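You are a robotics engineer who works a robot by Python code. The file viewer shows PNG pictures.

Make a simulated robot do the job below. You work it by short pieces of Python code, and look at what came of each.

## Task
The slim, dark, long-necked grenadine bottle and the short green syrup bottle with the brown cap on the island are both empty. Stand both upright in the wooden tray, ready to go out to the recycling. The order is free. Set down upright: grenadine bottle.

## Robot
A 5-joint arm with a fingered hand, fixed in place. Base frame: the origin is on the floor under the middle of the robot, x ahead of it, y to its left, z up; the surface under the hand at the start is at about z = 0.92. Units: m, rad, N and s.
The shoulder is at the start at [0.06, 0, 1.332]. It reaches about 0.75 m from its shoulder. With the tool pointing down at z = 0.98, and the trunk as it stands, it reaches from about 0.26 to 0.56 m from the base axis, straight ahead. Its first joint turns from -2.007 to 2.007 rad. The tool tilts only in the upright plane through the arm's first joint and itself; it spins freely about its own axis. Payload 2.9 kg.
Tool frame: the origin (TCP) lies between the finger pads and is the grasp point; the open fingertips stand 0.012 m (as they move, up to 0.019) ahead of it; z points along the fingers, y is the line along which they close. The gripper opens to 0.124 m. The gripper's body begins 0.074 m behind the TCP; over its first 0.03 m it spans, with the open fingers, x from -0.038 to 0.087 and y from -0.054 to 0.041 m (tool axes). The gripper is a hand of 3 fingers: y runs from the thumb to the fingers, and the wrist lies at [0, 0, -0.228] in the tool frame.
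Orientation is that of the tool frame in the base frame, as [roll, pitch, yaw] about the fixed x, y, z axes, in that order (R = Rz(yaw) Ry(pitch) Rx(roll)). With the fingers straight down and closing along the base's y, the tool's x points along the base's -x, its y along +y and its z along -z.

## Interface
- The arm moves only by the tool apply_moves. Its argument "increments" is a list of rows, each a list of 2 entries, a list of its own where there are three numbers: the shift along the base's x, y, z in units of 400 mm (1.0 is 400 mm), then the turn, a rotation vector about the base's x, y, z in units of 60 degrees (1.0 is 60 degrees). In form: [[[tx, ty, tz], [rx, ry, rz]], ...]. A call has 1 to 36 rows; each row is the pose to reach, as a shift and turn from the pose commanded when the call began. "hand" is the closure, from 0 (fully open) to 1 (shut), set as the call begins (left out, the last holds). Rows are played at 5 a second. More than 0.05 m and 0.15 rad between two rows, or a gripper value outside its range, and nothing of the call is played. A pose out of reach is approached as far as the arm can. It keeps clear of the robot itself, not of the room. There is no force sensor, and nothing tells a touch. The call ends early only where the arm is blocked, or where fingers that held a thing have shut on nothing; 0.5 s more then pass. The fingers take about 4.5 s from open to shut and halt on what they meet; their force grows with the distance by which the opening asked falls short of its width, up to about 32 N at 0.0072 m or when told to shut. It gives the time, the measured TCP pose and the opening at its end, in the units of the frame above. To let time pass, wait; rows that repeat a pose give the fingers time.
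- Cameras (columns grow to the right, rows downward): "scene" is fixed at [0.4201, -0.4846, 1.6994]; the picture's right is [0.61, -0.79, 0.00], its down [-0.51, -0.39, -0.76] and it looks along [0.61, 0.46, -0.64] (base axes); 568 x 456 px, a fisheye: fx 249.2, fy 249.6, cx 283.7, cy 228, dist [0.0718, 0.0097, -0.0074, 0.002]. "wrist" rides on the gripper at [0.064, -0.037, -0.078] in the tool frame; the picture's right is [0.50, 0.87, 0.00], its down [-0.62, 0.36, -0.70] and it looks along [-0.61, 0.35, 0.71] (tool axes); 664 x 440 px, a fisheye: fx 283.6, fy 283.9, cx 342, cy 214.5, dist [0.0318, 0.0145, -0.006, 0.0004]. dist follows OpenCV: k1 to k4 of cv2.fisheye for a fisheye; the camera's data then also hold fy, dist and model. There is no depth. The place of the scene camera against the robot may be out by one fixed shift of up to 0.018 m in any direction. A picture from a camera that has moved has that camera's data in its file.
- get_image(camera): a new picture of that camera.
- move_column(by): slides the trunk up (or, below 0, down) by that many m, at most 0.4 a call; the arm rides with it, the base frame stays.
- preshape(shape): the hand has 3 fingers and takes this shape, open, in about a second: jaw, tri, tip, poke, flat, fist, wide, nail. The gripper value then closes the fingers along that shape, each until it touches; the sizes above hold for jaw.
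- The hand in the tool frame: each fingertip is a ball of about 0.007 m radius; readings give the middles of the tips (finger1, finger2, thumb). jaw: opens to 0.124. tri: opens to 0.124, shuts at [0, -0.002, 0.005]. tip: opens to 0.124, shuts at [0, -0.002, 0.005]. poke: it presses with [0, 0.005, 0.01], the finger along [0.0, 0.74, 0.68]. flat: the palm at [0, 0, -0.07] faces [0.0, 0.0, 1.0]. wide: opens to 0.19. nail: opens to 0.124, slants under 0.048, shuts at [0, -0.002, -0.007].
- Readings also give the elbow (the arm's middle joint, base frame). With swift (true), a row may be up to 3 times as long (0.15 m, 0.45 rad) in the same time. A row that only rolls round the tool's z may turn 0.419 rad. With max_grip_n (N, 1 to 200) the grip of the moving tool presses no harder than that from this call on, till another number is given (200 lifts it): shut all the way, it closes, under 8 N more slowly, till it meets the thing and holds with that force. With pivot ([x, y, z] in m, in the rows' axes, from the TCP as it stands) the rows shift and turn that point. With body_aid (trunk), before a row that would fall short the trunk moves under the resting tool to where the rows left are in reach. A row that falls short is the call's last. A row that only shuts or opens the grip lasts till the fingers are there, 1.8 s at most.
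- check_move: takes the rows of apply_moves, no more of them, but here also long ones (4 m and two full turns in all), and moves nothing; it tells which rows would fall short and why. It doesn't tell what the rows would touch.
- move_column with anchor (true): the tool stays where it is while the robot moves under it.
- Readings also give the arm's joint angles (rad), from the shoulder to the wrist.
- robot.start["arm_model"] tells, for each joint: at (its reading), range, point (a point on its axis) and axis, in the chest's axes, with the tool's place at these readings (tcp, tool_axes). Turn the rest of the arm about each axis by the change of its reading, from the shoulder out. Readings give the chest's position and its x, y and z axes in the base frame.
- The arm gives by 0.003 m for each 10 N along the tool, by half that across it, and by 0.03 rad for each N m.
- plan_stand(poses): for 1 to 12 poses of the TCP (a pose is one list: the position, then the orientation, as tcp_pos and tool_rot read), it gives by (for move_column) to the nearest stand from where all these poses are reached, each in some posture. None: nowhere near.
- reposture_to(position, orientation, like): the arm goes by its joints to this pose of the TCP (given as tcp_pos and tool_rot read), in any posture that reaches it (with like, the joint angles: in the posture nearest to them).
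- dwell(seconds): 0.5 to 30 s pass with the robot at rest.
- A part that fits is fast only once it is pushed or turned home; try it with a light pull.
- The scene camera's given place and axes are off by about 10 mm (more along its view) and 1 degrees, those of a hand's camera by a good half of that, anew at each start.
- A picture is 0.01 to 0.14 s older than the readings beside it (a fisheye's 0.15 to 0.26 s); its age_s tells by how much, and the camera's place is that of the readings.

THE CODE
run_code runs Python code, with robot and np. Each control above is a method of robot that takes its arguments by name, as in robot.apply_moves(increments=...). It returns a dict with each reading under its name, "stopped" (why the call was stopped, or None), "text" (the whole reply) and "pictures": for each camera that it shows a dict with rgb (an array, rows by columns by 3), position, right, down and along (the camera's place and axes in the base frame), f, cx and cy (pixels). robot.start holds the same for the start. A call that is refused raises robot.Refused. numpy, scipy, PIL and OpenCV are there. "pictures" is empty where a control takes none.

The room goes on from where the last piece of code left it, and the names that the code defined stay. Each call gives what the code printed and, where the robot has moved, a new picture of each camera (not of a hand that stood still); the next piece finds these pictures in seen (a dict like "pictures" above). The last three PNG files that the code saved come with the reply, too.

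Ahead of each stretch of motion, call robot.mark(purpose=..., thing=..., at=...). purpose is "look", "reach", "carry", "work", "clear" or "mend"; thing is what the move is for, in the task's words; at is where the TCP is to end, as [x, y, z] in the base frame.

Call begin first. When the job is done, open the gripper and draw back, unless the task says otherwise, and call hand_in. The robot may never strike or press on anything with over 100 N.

Request:
begin()

```text
The code runs in /workdir/runs/start0.
t: 0.0
tcp_pos: [0.383, 0.0789, 1.2704]
tool_rot: [-3.14, 0.0, -3.141]
finger_gap: 0.124
shape: jaw
fingertips: [[0.0587, 0.0337, 0.0046], [-0.0594, 0.034, 0.0051], [0.0003, -0.0689, 0.0047]]
joint angles: [-0.236, 0.33, 0.0, 1.838, 0.0, 0.976, -1.335]
elbow: [0.1825, 0.029, 1.6014]
trunk travel left (down, up): [-0.873, 0.117]
chest position: [0.0012, 0.0026, 1.3298]
chest axes: [[1.0, 0.0, -0.0003], [0.0, 1.0, -0.0014], [0.0003, 0.0014, 1.0]]
at 0 s; pictures: scene, wrist
```

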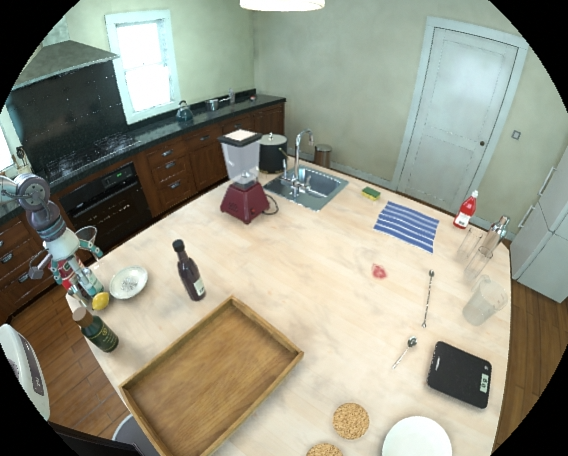

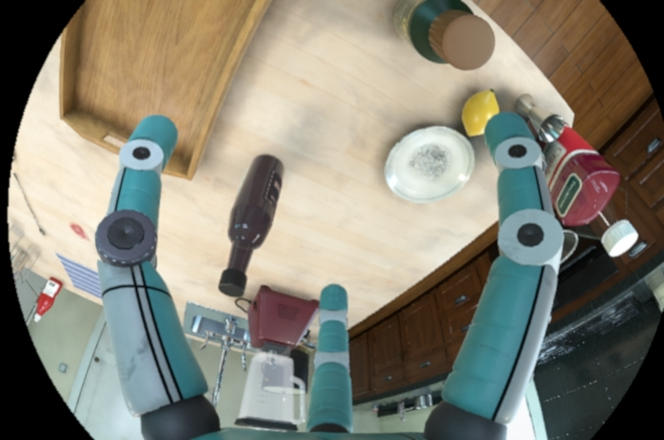

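```python
import cv2, numpy as np
from PIL import Image
s=robot.start
for k,v in s.items():
    if k not in('pictures',): print(k,v)
for c,p in s['pictures'].items():
    print(c,{k:v for k,v in p.items() if k!='rgb'})
sc=s['pictures']['scene']; wr=s['pictures']['wrist']
Image.fromarray(sc['rgb']).resize((568*3,456*3),Image.LANCZOS).save('s.png')
Image.fromarray(sc['rgb'][160:456,0:320]).resize((320*5,296*5),Image.LANCZOS).save('s2.png')
Image.fromarray(wr['rgb']).resize((664*2,440*2),Image.LANCZOS).save('w.png')
```

```text
stopped None
text t: 0.0
tcp_pos: [0.383, 0.0789, 1.2704]
tool_rot: [-3.14, 0.0, -3.141]
finger_gap: 0.124
shape: jaw
fingertips: [[0.0587, 0.0337, 0.0046], [-0.0594, 0.034, 0.0051], [0.0003, -0.0689, 0.0047]]
joint angles: [-0.236, 0.33, 0.0, 1.838, 0.0, 0.976, -1.335]
elbow: [0.1825, 0.029, 1.6014]
trunk travel left (down, up): [-0.873, 0.117]
chest position: [0.0012, 0.0026, 1.3298]
chest axes: [[1.0, 0.0, -0.0003], [0.0, 1.0, -0.0014], [0.0003, 0.0014, 1.0]]
t 0.0
tcp_pos [0.383, 0.0789, 1.2704]
tool_rot [-3.14, 0.0, -3.141]
finger_gap 0.124
shape jaw
fingertips [[0.0587, 0.0337, 0.0046], [-0.0594, 0.034, 0.0051], [0.0003, -0.0689, 0.0047]]
joint angles [-0.236, 0.33, 0.0, 1.838, 0.0, 0.976, -1.335]
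elbow [0.1825, 0.029, 1.6014]
trunk travel left (down, up) [-0.873, 0.117]
chest position [0.0012, 0.0026, 1.3298]
chest axes [[1.0, 0.0, -0.0003], [0.0, 1.0, -0.0014], [0.0003, 0.0014, 1.0]]
arm_model {'at': [-0.23527, 0.32952, 0.0, 1.83696, 0.0, 0.97512, -1.33553], 'range': [[-1.95477, 1.95477], [-0.31416, 2.70526], [0.0, 0.0], [0.03491, 2.56563], [0.0, 0.0], [-2.00713, 2.00713], [-3.00197, 3.00197]], 'point': [[0.0596, -0.0017, -0.0999], [0.0595, -0.0019, 0.0001], [0.0872, 0.0047, 0.0835], [0.1822, 0.0272, 0.2675], [0.2585, 0.0455, 0.2543], [0.3823, 0.0753, 0.1681], [0.3823, 0.0754, 0.0981]], 'axis': [[0.0003, 0.0014, -1.0], [-0.2332, 0.9724, 0.0013], [0.0, 0.0, 0.0], [-0.2332, 0.9724, 0.0013], [0.0, 0.0, 0.0], [-0.2332, 0.9724, 0.0013], [0.0005, 0.0014, -1.0]], 'slides': [False, False, False, False, False, False, False], 'tcp': [0.3824, 0.0756, -0.0601], 'tool_axes': [[-1.0, -0.0001, -0.0005], [-0.0001, 1.0, 0.0014], [0.0005, 0.0014, -1.0]]}
scene {'position': array([ 0.4201, -0.4846,  1.6994]), 'right': array([ 0.6074, -0.7944,  0.    ]), 'down': array([-0.5119, -0.3914, -0.7647]), 'along': array([ 0.6075,  0.4645, -0.6444]), 'f': 249.2, 'cx': 283.7, 'cy': 228.0, 'fy': 249.6, 'dist': array([ 0.0718,  0.0097, -0.0074,  0.002 ]), 'model': 'fisheye', 'age_s': 0.227}
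wrist {'position': array([0.3207, 0.043 , 1.3505]), 'right': array([-5.011e-01,  8.654e-01,  3.000e-04]), 'down': array([0.6171, 0.3571, 0.7012]), 'along': array([ 0.6067,  0.3516, -0.7131]), 'f': 283.6, 'cx': 342.0, 'cy': 214.5, 'fy': 283.9, 'dist': array([ 0.0318,  0.0145, -0.006 ,  0.0004]), 'model': 'fisheye', 'age_s': 0.217}
at 0 s; pictures: s.png, s2.png, w.png
```

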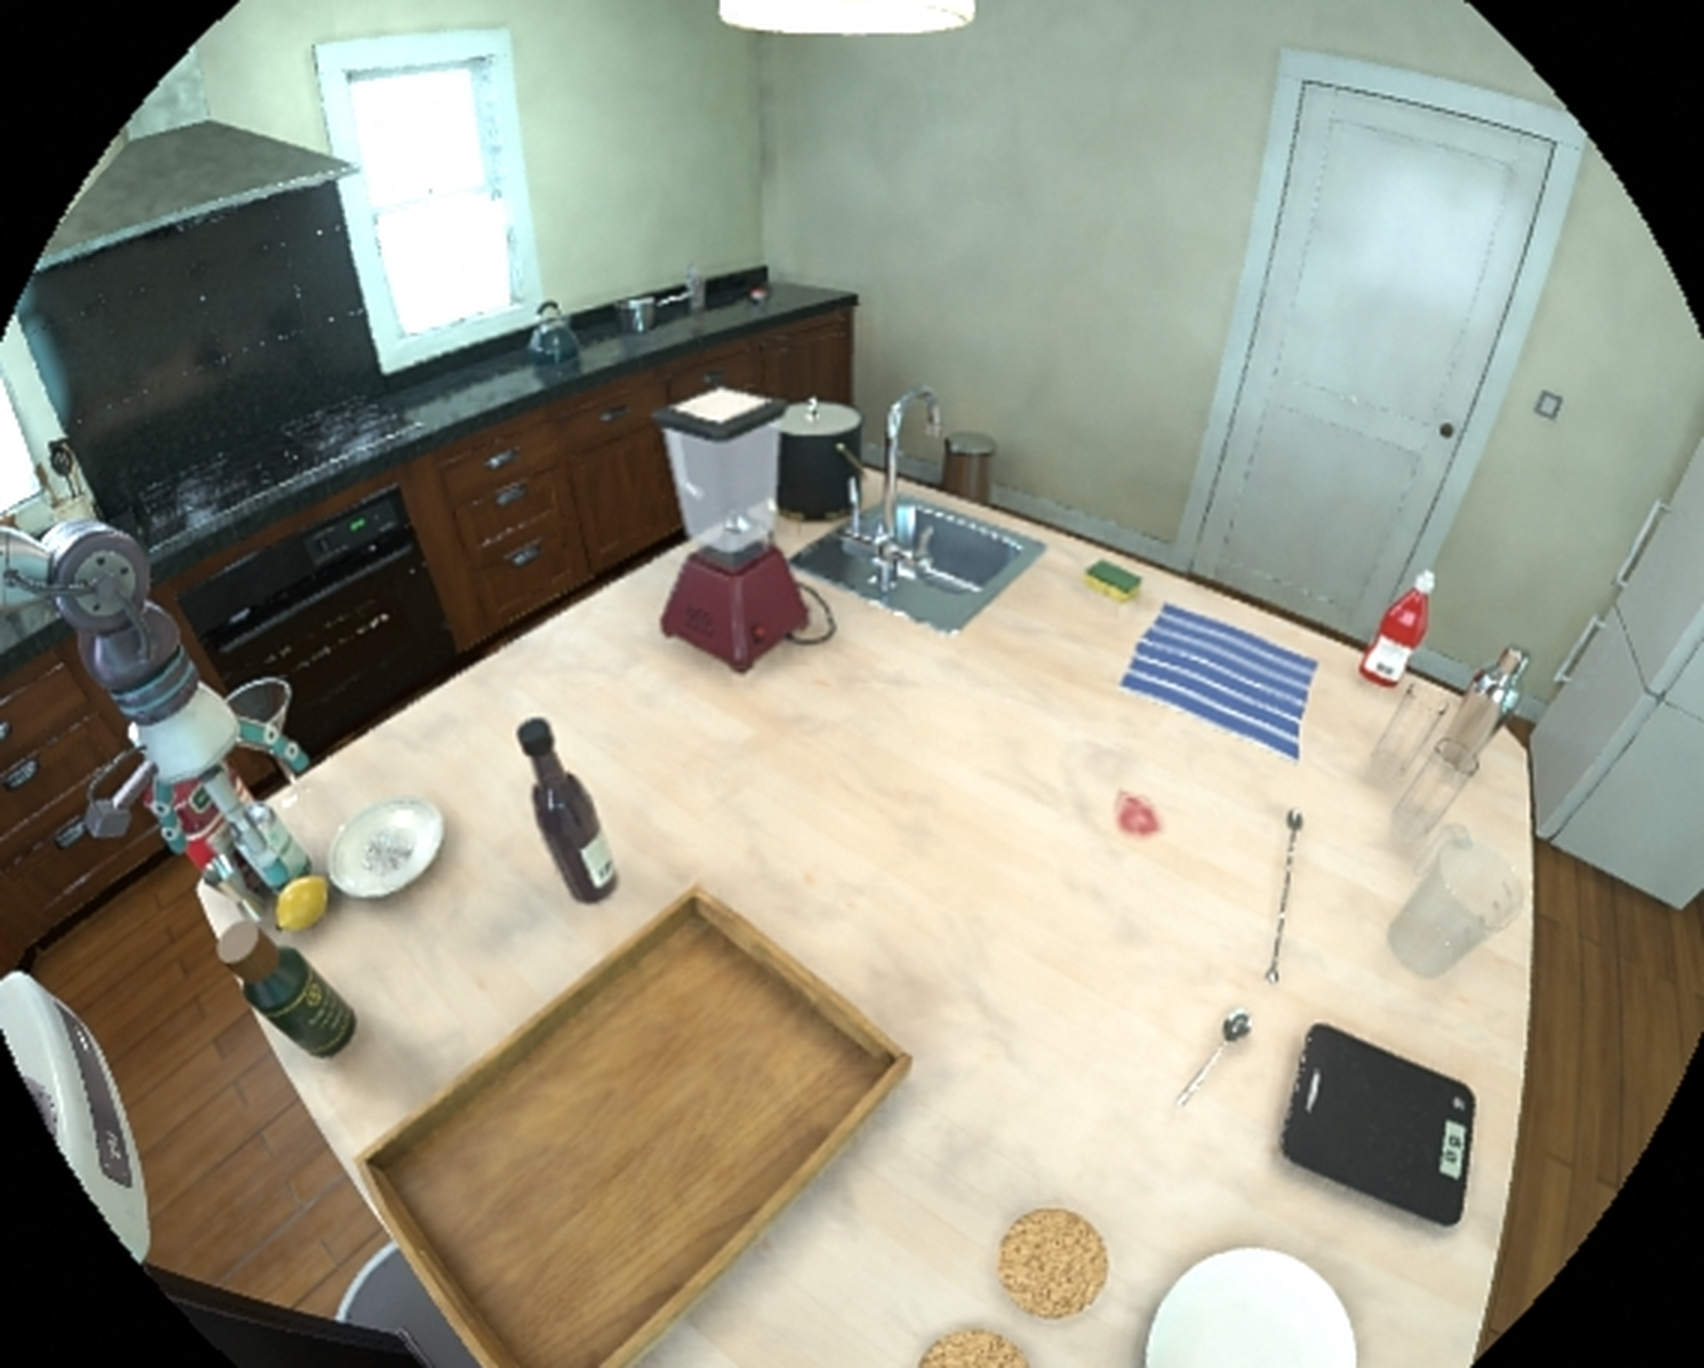

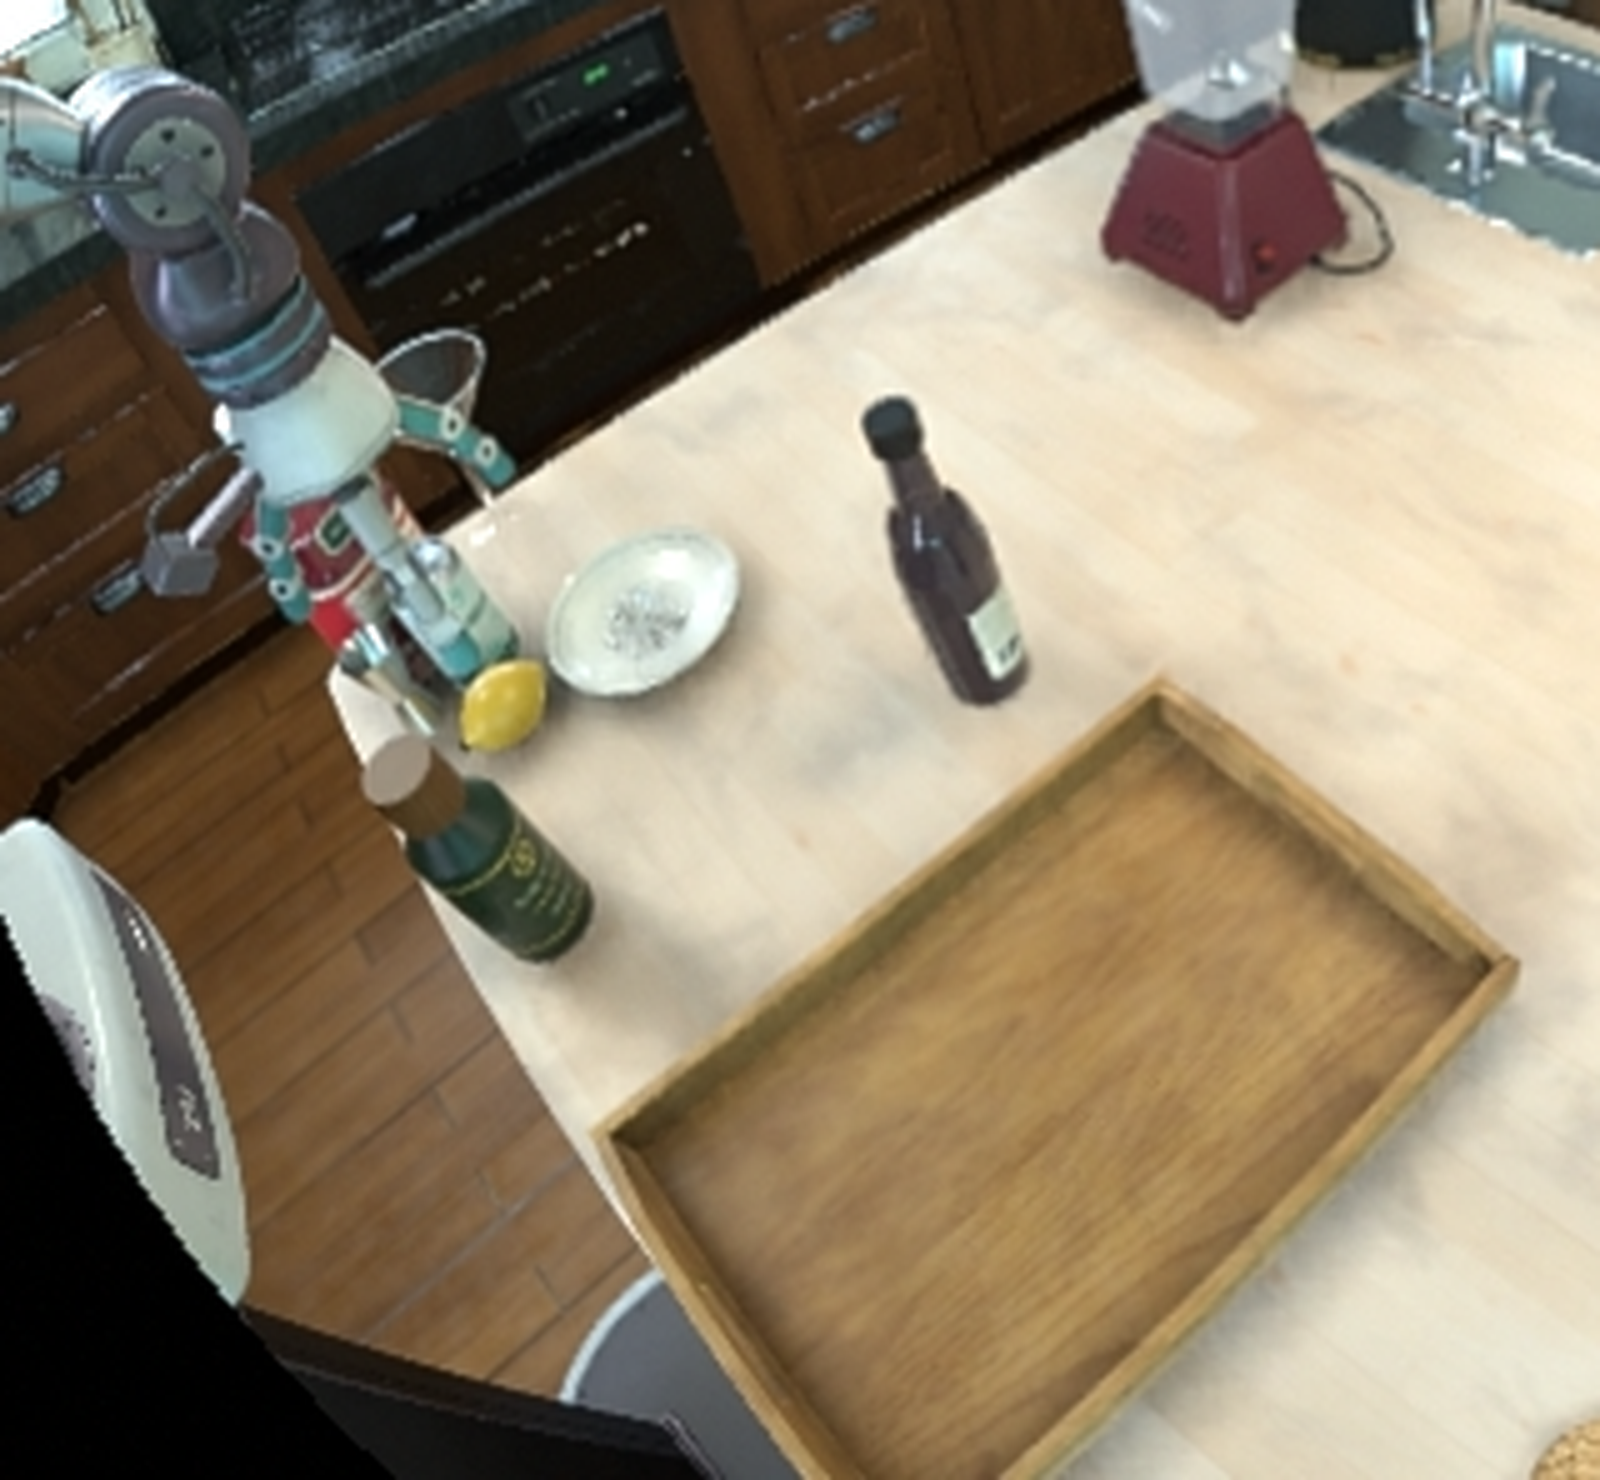

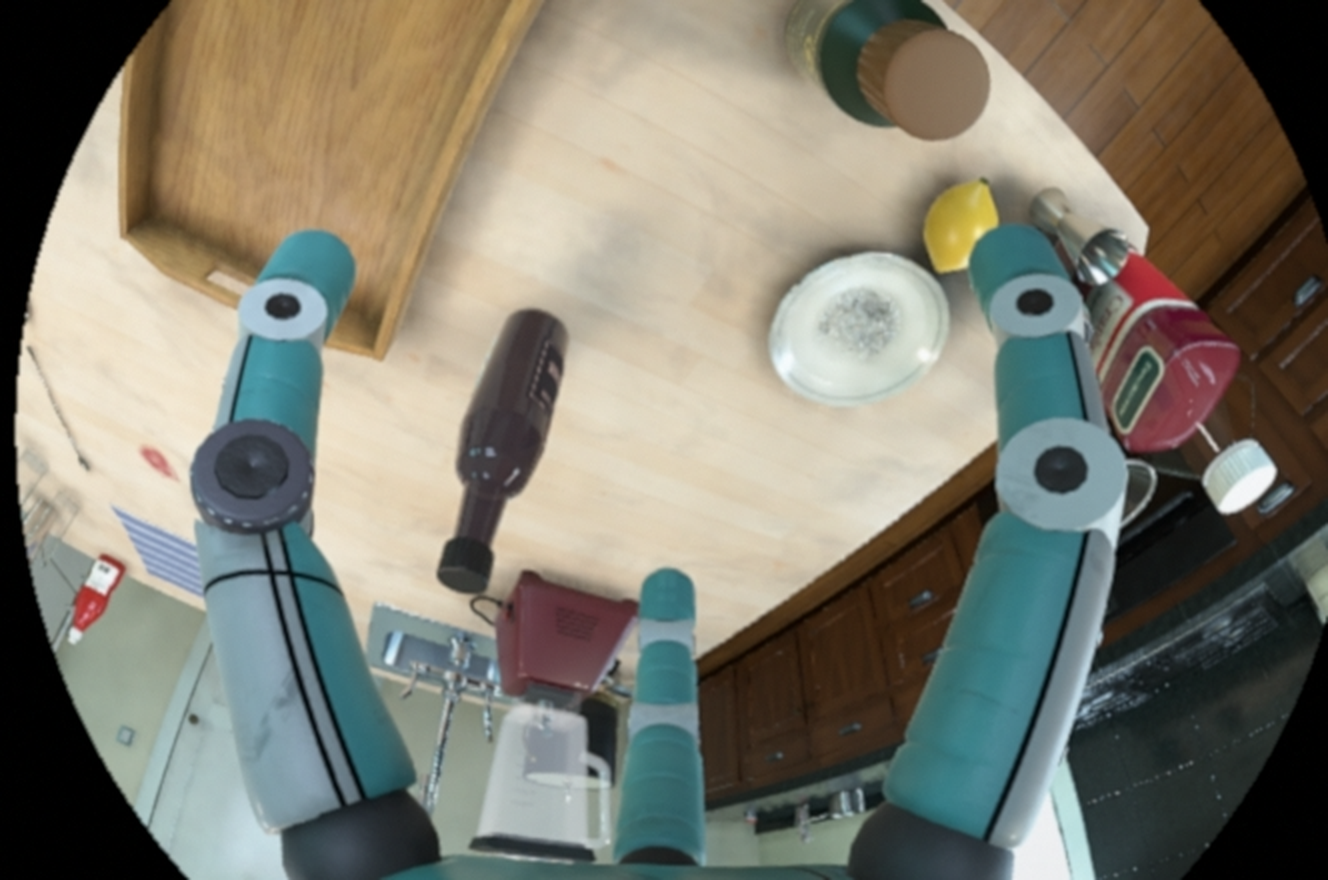

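```python
from scipy.spatial.transform import Rotation as Rot
from scipy.optimize import least_squares
def KD(p): return np.array([[p['f'],0,p['cx']],[0,p['fy'],p['cy']],[0,0,1.]]),np.array(p['dist'],float)
def CR(p): return np.array([p['right'],p['down'],p['along']],float).T
def ray(p,uv):
    x=(uv[0]-p['cx'])/p['f']; y=(uv[1]-p['cy'])/p['fy']; td=np.hypot(x,y); k=p['dist']; t=td
    for _ in range(30):
        t-= (t*(1+k[0]*t**2+k[1]*t**4+k[2]*t**6+k[3]*t**8)-td)/(1+3*k[0]*t**2+5*k[1]*t**4+7*k[2]*t**6+9*k[3]*t**8)
    d=np.array([np.sin(t)*x/max(td,1e-9),np.sin(t)*y/max(td,1e-9),np.cos(t)])
    return CR(p)@d
def proj(p,P):
    P=np.atleast_2d(P); c=(P-p['position'])@CR(p); r=np.hypot(c[:,0],c[:,1]); t=np.arctan2(r,c[:,2]); k=p['dist']
    td=t*(1+k[0]*t**2+k[1]*t**4+k[2]*t**6+k[3]*t**8); r=np.maximum(r,1e-9)
    return np.stack([p['cx']+p['f']*td*c[:,0]/r,p['cy']+p['fy']*td*c[:,1]/r],1)
def onz(p,uv,z):
    d=ray(p,uv); return p['position']+d*(z-p['position'][2])/d[2]
def tri(obs):
    A=np.zeros((3,3));b=np.zeros(3)
    for p,uv in obs:
        d=ray(p,uv);M=np.eye(3)-np.outer(d,d);A+=M;b+=M@p['position']
    X=np.linalg.solve(A,b)
    return X,[round(float(np.linalg.norm(np.cross(X-p['position'],ray(p,uv)))),4) for p,uv in obs]
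np.set_printoptions(precision=4,suppress=True)
def S2(u,v): return ((u+.5)/5-.5,160+(v+.5)/5-.5)
def W2(u,v): return ((u+.5)/2-.5,(v+.5)/2-.5)
pairs={'gren top':(S2(891,416),W2(463,576)),'green top':(S2(396,768),W2(937,84)),'lemon':(S2(504,704),W2(960,225)),'tray far left':(S2(1162,680),W2(382,359)),'tray far right':(S2(1519,964),W2(122,236)),'dish':(S2(645,622),W2(859,322)),'stain':((1137/3,815/3),W2(157,461)),'lemontip':(S2(464,747),W2(985,180))}
for k,(a,b) in pairs.items(): print(k,*tri([(sc,a),(wr,b)]))
print('gren base',onz(sc,S2(990,672),.92),onz(wr,W2(535,335),.92))
print('green base',onz(sc,S2(548,920),.92),onz(wr,W2(835,40),.92))
print('tray near left', onz(sc,S2(594,1132),.97))
def crop(p,x0,y0,x1,y1,k,name,pts=None):
    im=cv2.resize(p['rgb'][y0:y1,x0:x1],None,fx=k,fy=k,interpolation=cv2.INTER_CUBIC)
    if pts is not None:
        for u,v in pts: cv2.circle(im,(int(round((u-x0+.5)*k-.5)),int(round((v-y0+.5)*k-.5))),1,(255,0,0),-1)
    if name: Image.fromarray(im).save(name)
    return im
crop(sc,60,230,220,360,9,'a.png');crop(wr,200,140,300,310,7,'b.png');crop(wr,380,0,520,100,8,'c.png')
```

```text
gren top [0.6335 0.0768 1.1966] [0.0113, 0.0113]
green top [0.2961 0.1206 1.175 ] [0.0081, 0.0081]
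lemon [0.3455 0.2477 1.0508] [0.0004, 0.0004]
tray far left [ 0.6966 -0.0488  0.9823] [0.0036, 0.0036]
tray far right [ 0.687  -0.3544  0.9715] [0.0003, 0.0003]
dish [0.4584 0.2767 1.0024] [0.0059, 0.0059]
stain [ 1.1563 -0.4157  0.9279] [0.007, 0.007]
lemontip [0.3109 0.2361 1.0537] [0.0046, 0.0046]
gren base [0.6422 0.1013 0.92  ] [0.6497 0.0716 0.92  ]
green base [0.2712 0.1834 0.92  ] [0.3012 0.1544 0.92  ]
tray near left [ 0.2316 -0.0105  0.97  ]
at 0 s; pictures: a.png, b.png, c.png
```

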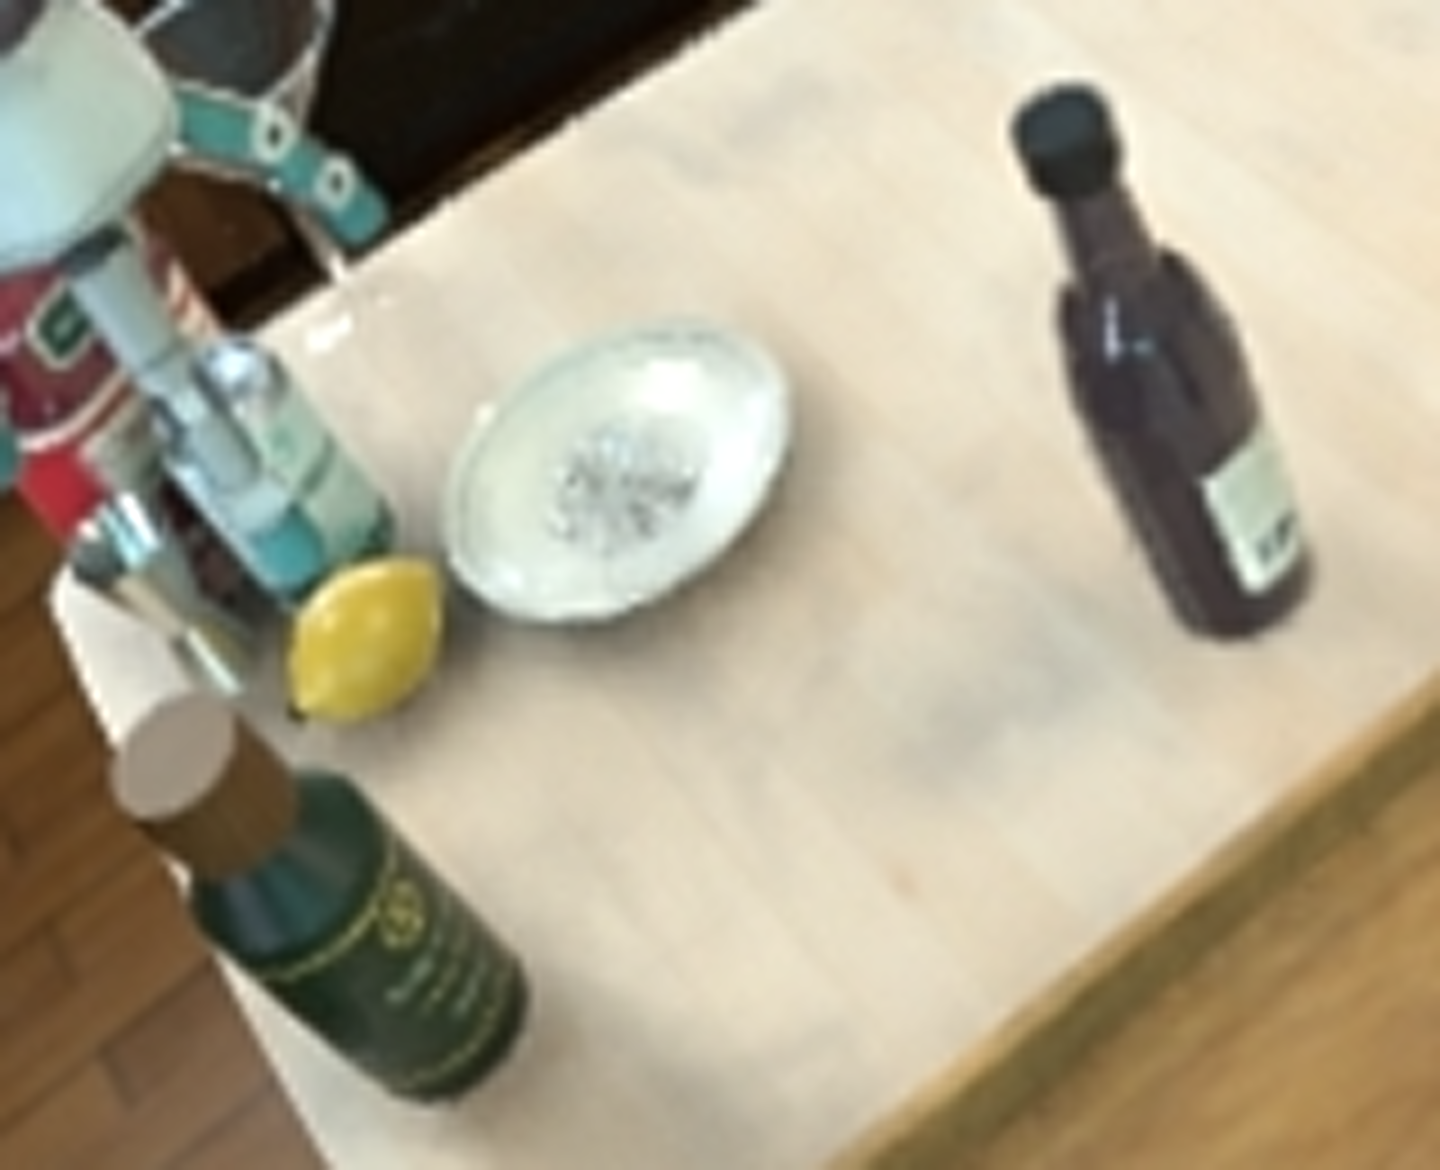

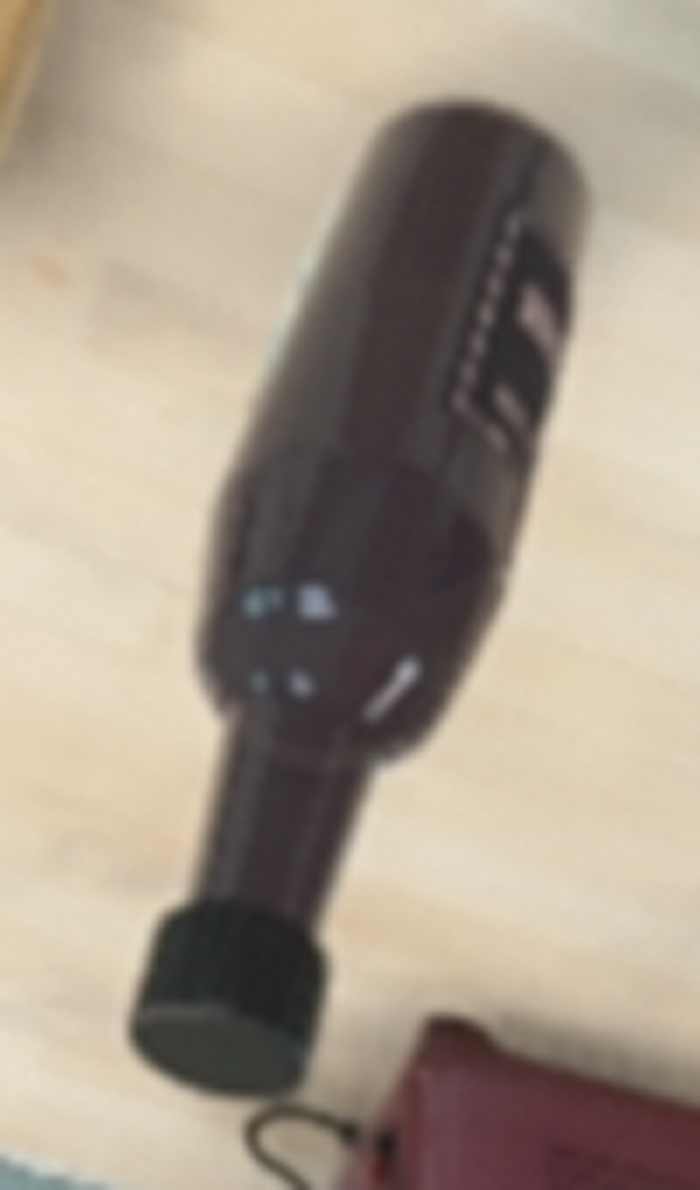

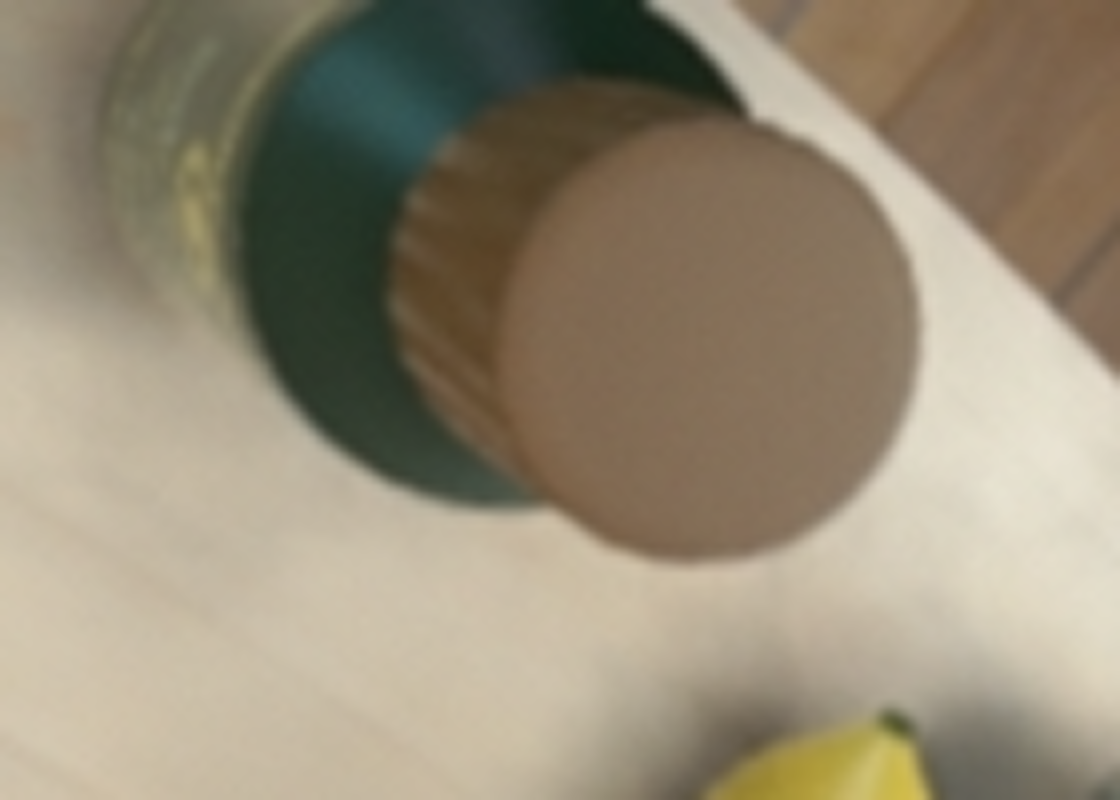

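```python
def TR(r): return np.array(r['tcp_pos']),Rot.from_euler('xyz',r['tool_rot']).as_matrix()
t0,R0=TR(s)
tips=t0+np.array(s['fingertips'])@R0.T
def sph(p,c,r,n=24):
    d=c-p['position'];d/=np.linalg.norm(d);a=np.cross(d,[0.1,0.2,1]);a/=np.linalg.norm(a);b=np.cross(d,a)
    t=np.linspace(0,2*np.pi,n,endpoint=False)
    return proj(p,c+r*(np.outer(np.cos(t),a)+np.outer(np.sin(t),b)))
print(proj(wr,tips),proj(sc,tips))
pts=np.vstack([sph(wr,c,.007) for c in tips])
crop(wr,90,90,590,340,3,'a.png',pts)
ax=t0+np.outer(np.linspace(0,-.228,20),R0[:,2])
j=np.array([-0.2332,0.9724,0]); W=t0-.228*R0[:,2]
pts=np.vstack([sph(sc,c,.007) for c in tips]+[proj(sc,ax),proj(sc,wr['position']),proj(sc,W+np.outer(np.linspace(-.05,.05,11),j))])
crop(sc,0,160,130,320,9,'b.png',pts)
crop(sc,0,160,130,320,9,'c.png')
```

```text
[[506.7852 122.9976]
 [341.153  284.9926]
 [173.4278 121.5089]] [[ 72.0868 286.477 ]
 [109.228  260.8631]
 [104.0624 296.0171]]
at 0 s; pictures: a.png, b.png, c.png
```

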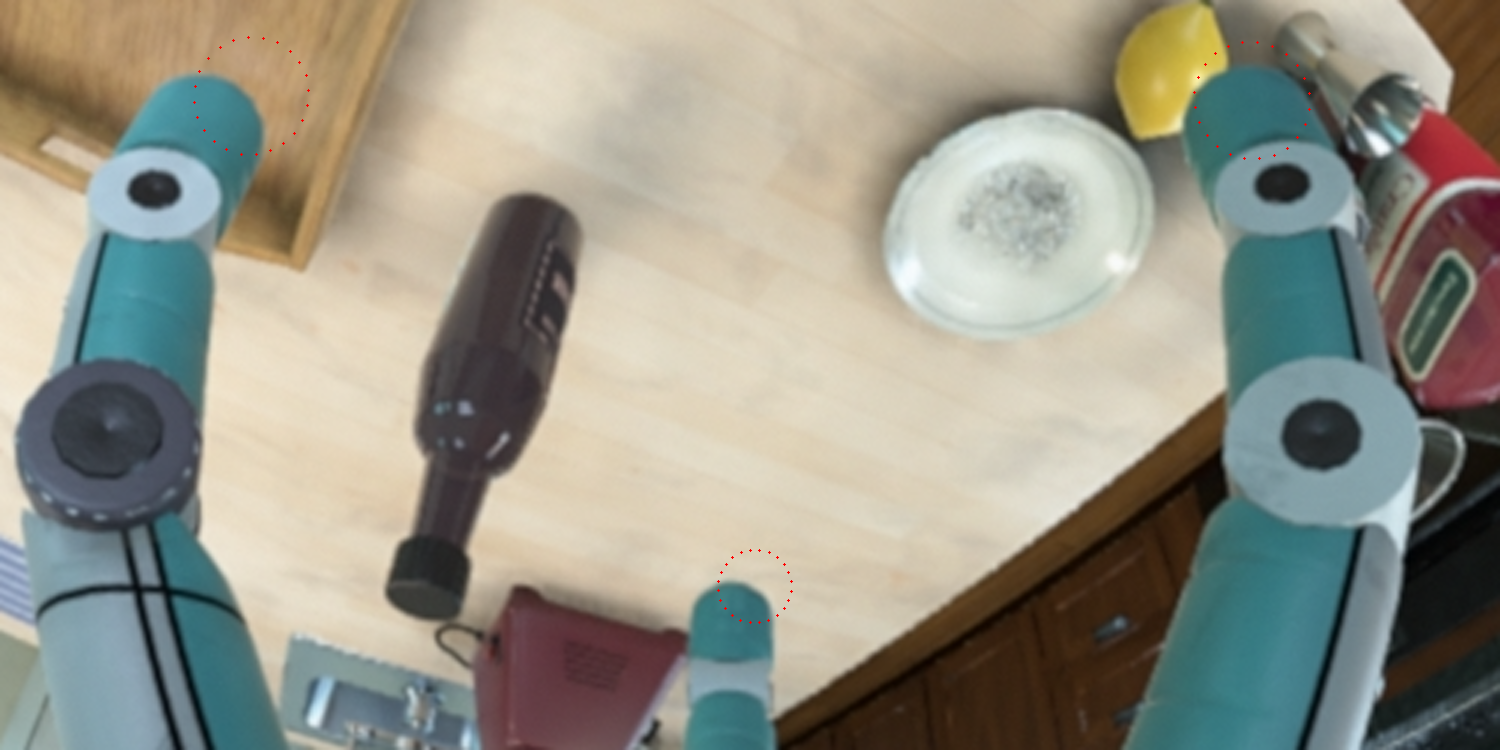

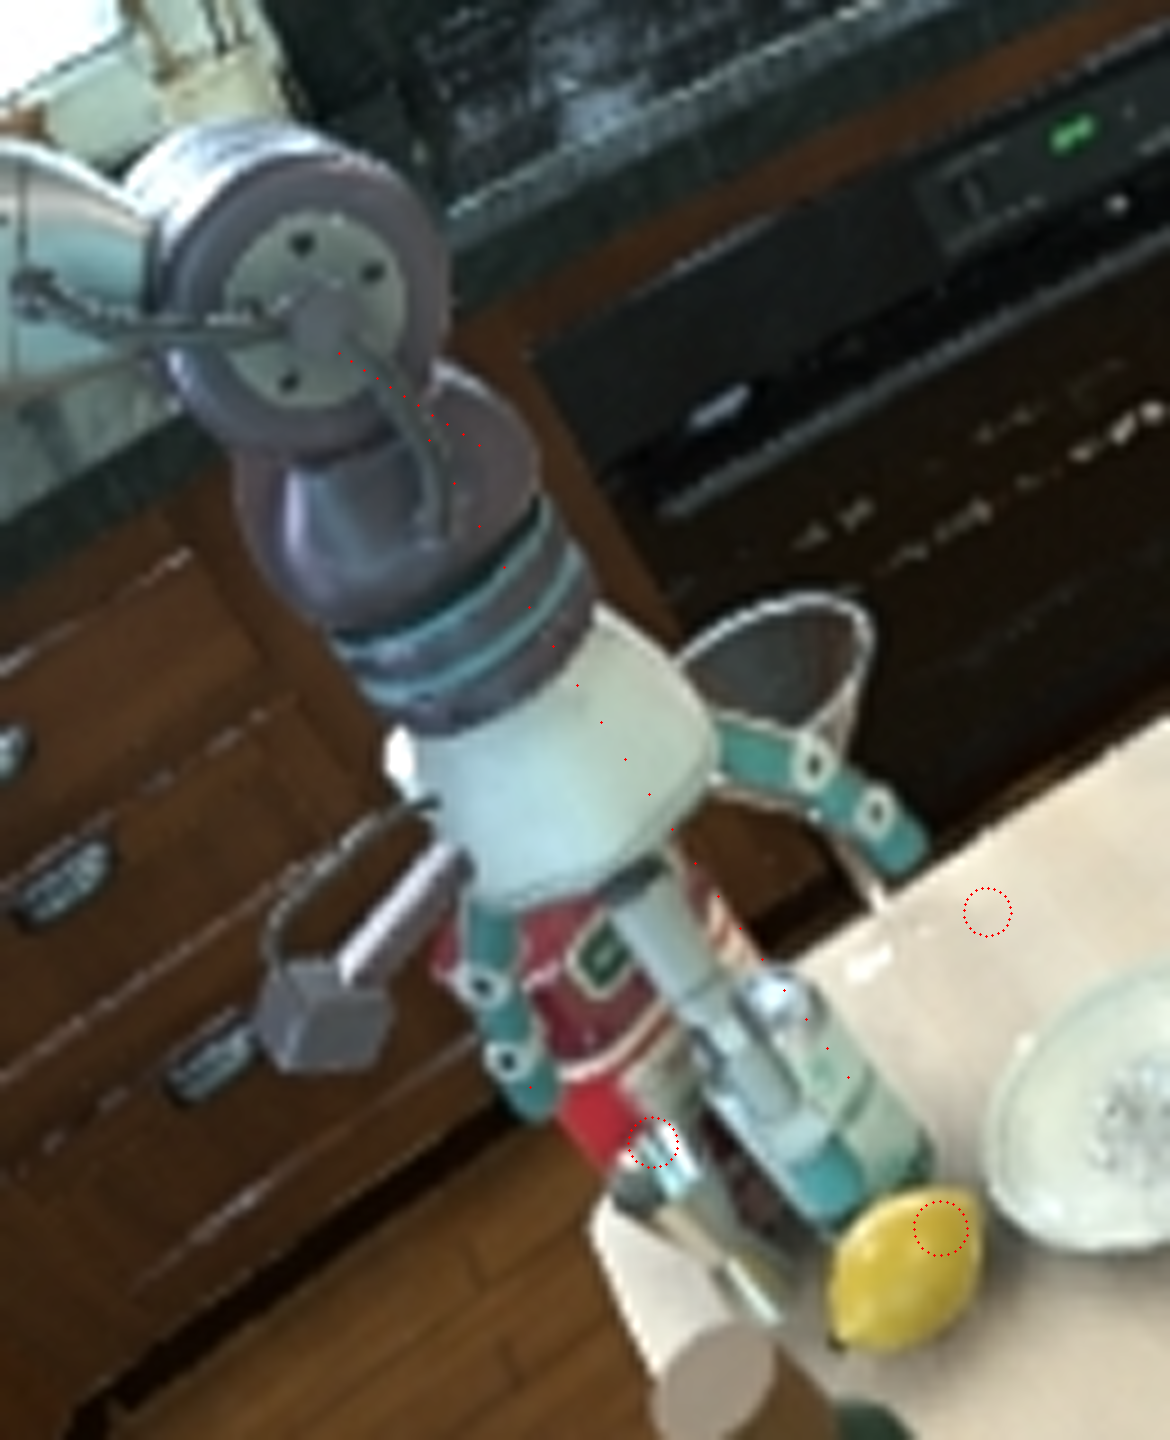

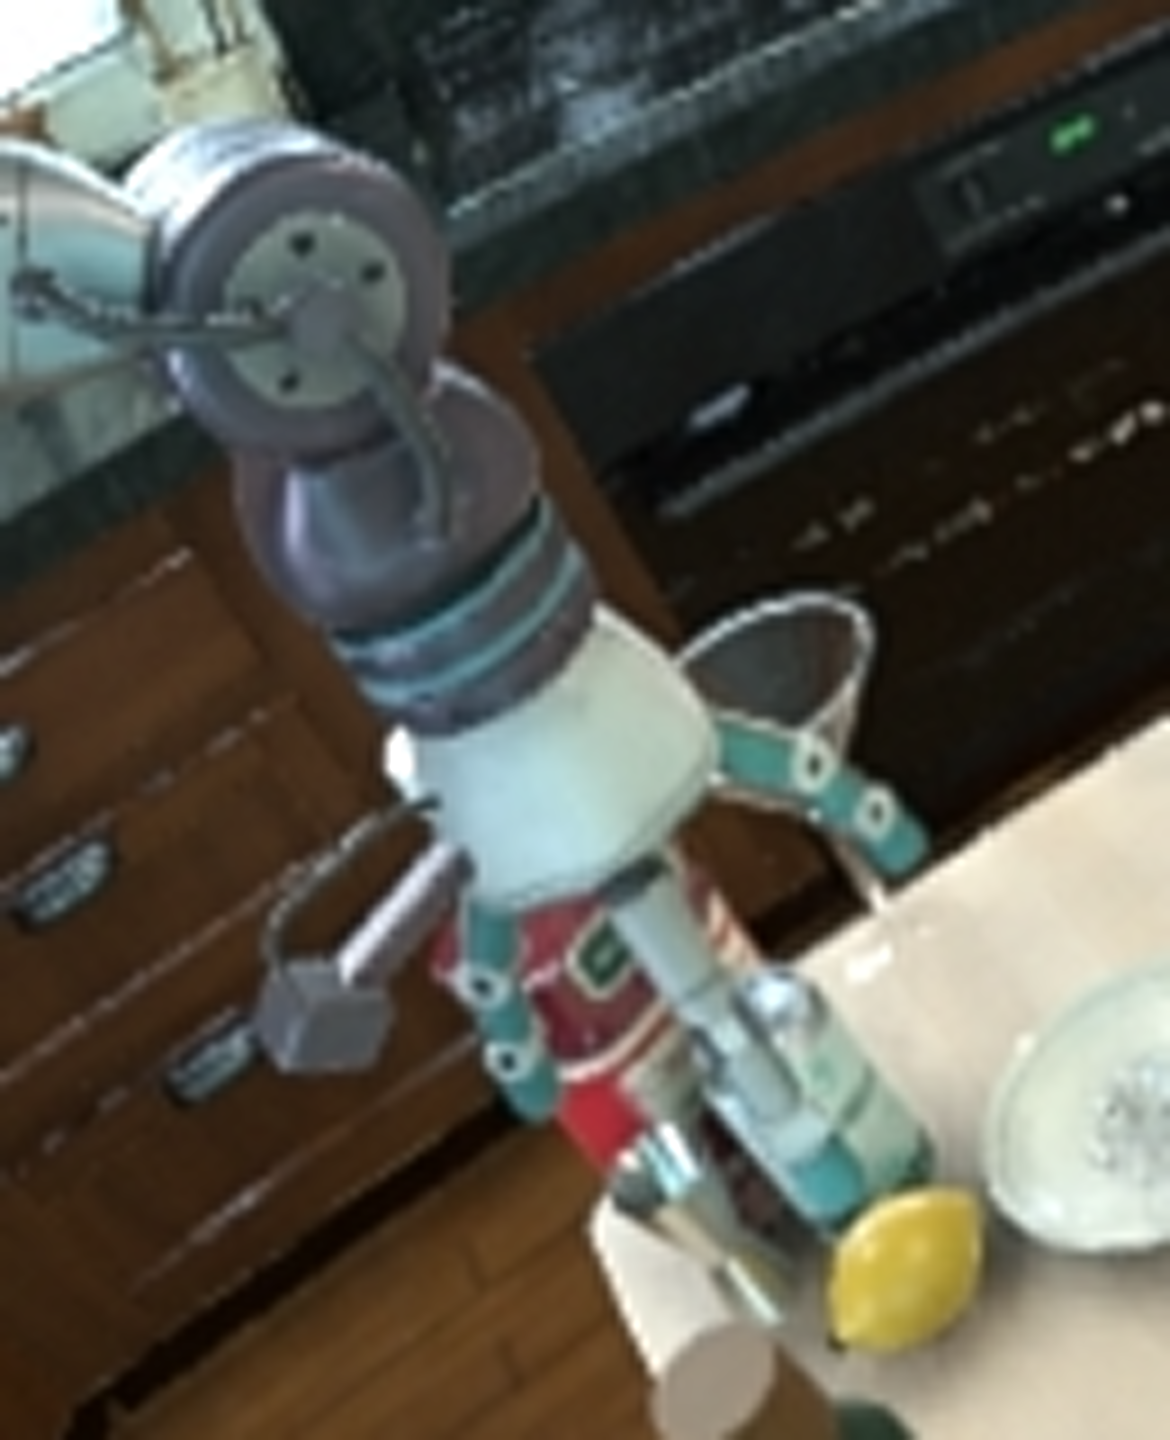

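```python
crop(wr,0,90,200,340,6,'a.png')
crop(wr,170,260,370,440,7,'b.png')
crop(sc,200,110,500,370,5,'c.png')
```

```text
at 0 s; pictures: a.png, b.png, c.png
```

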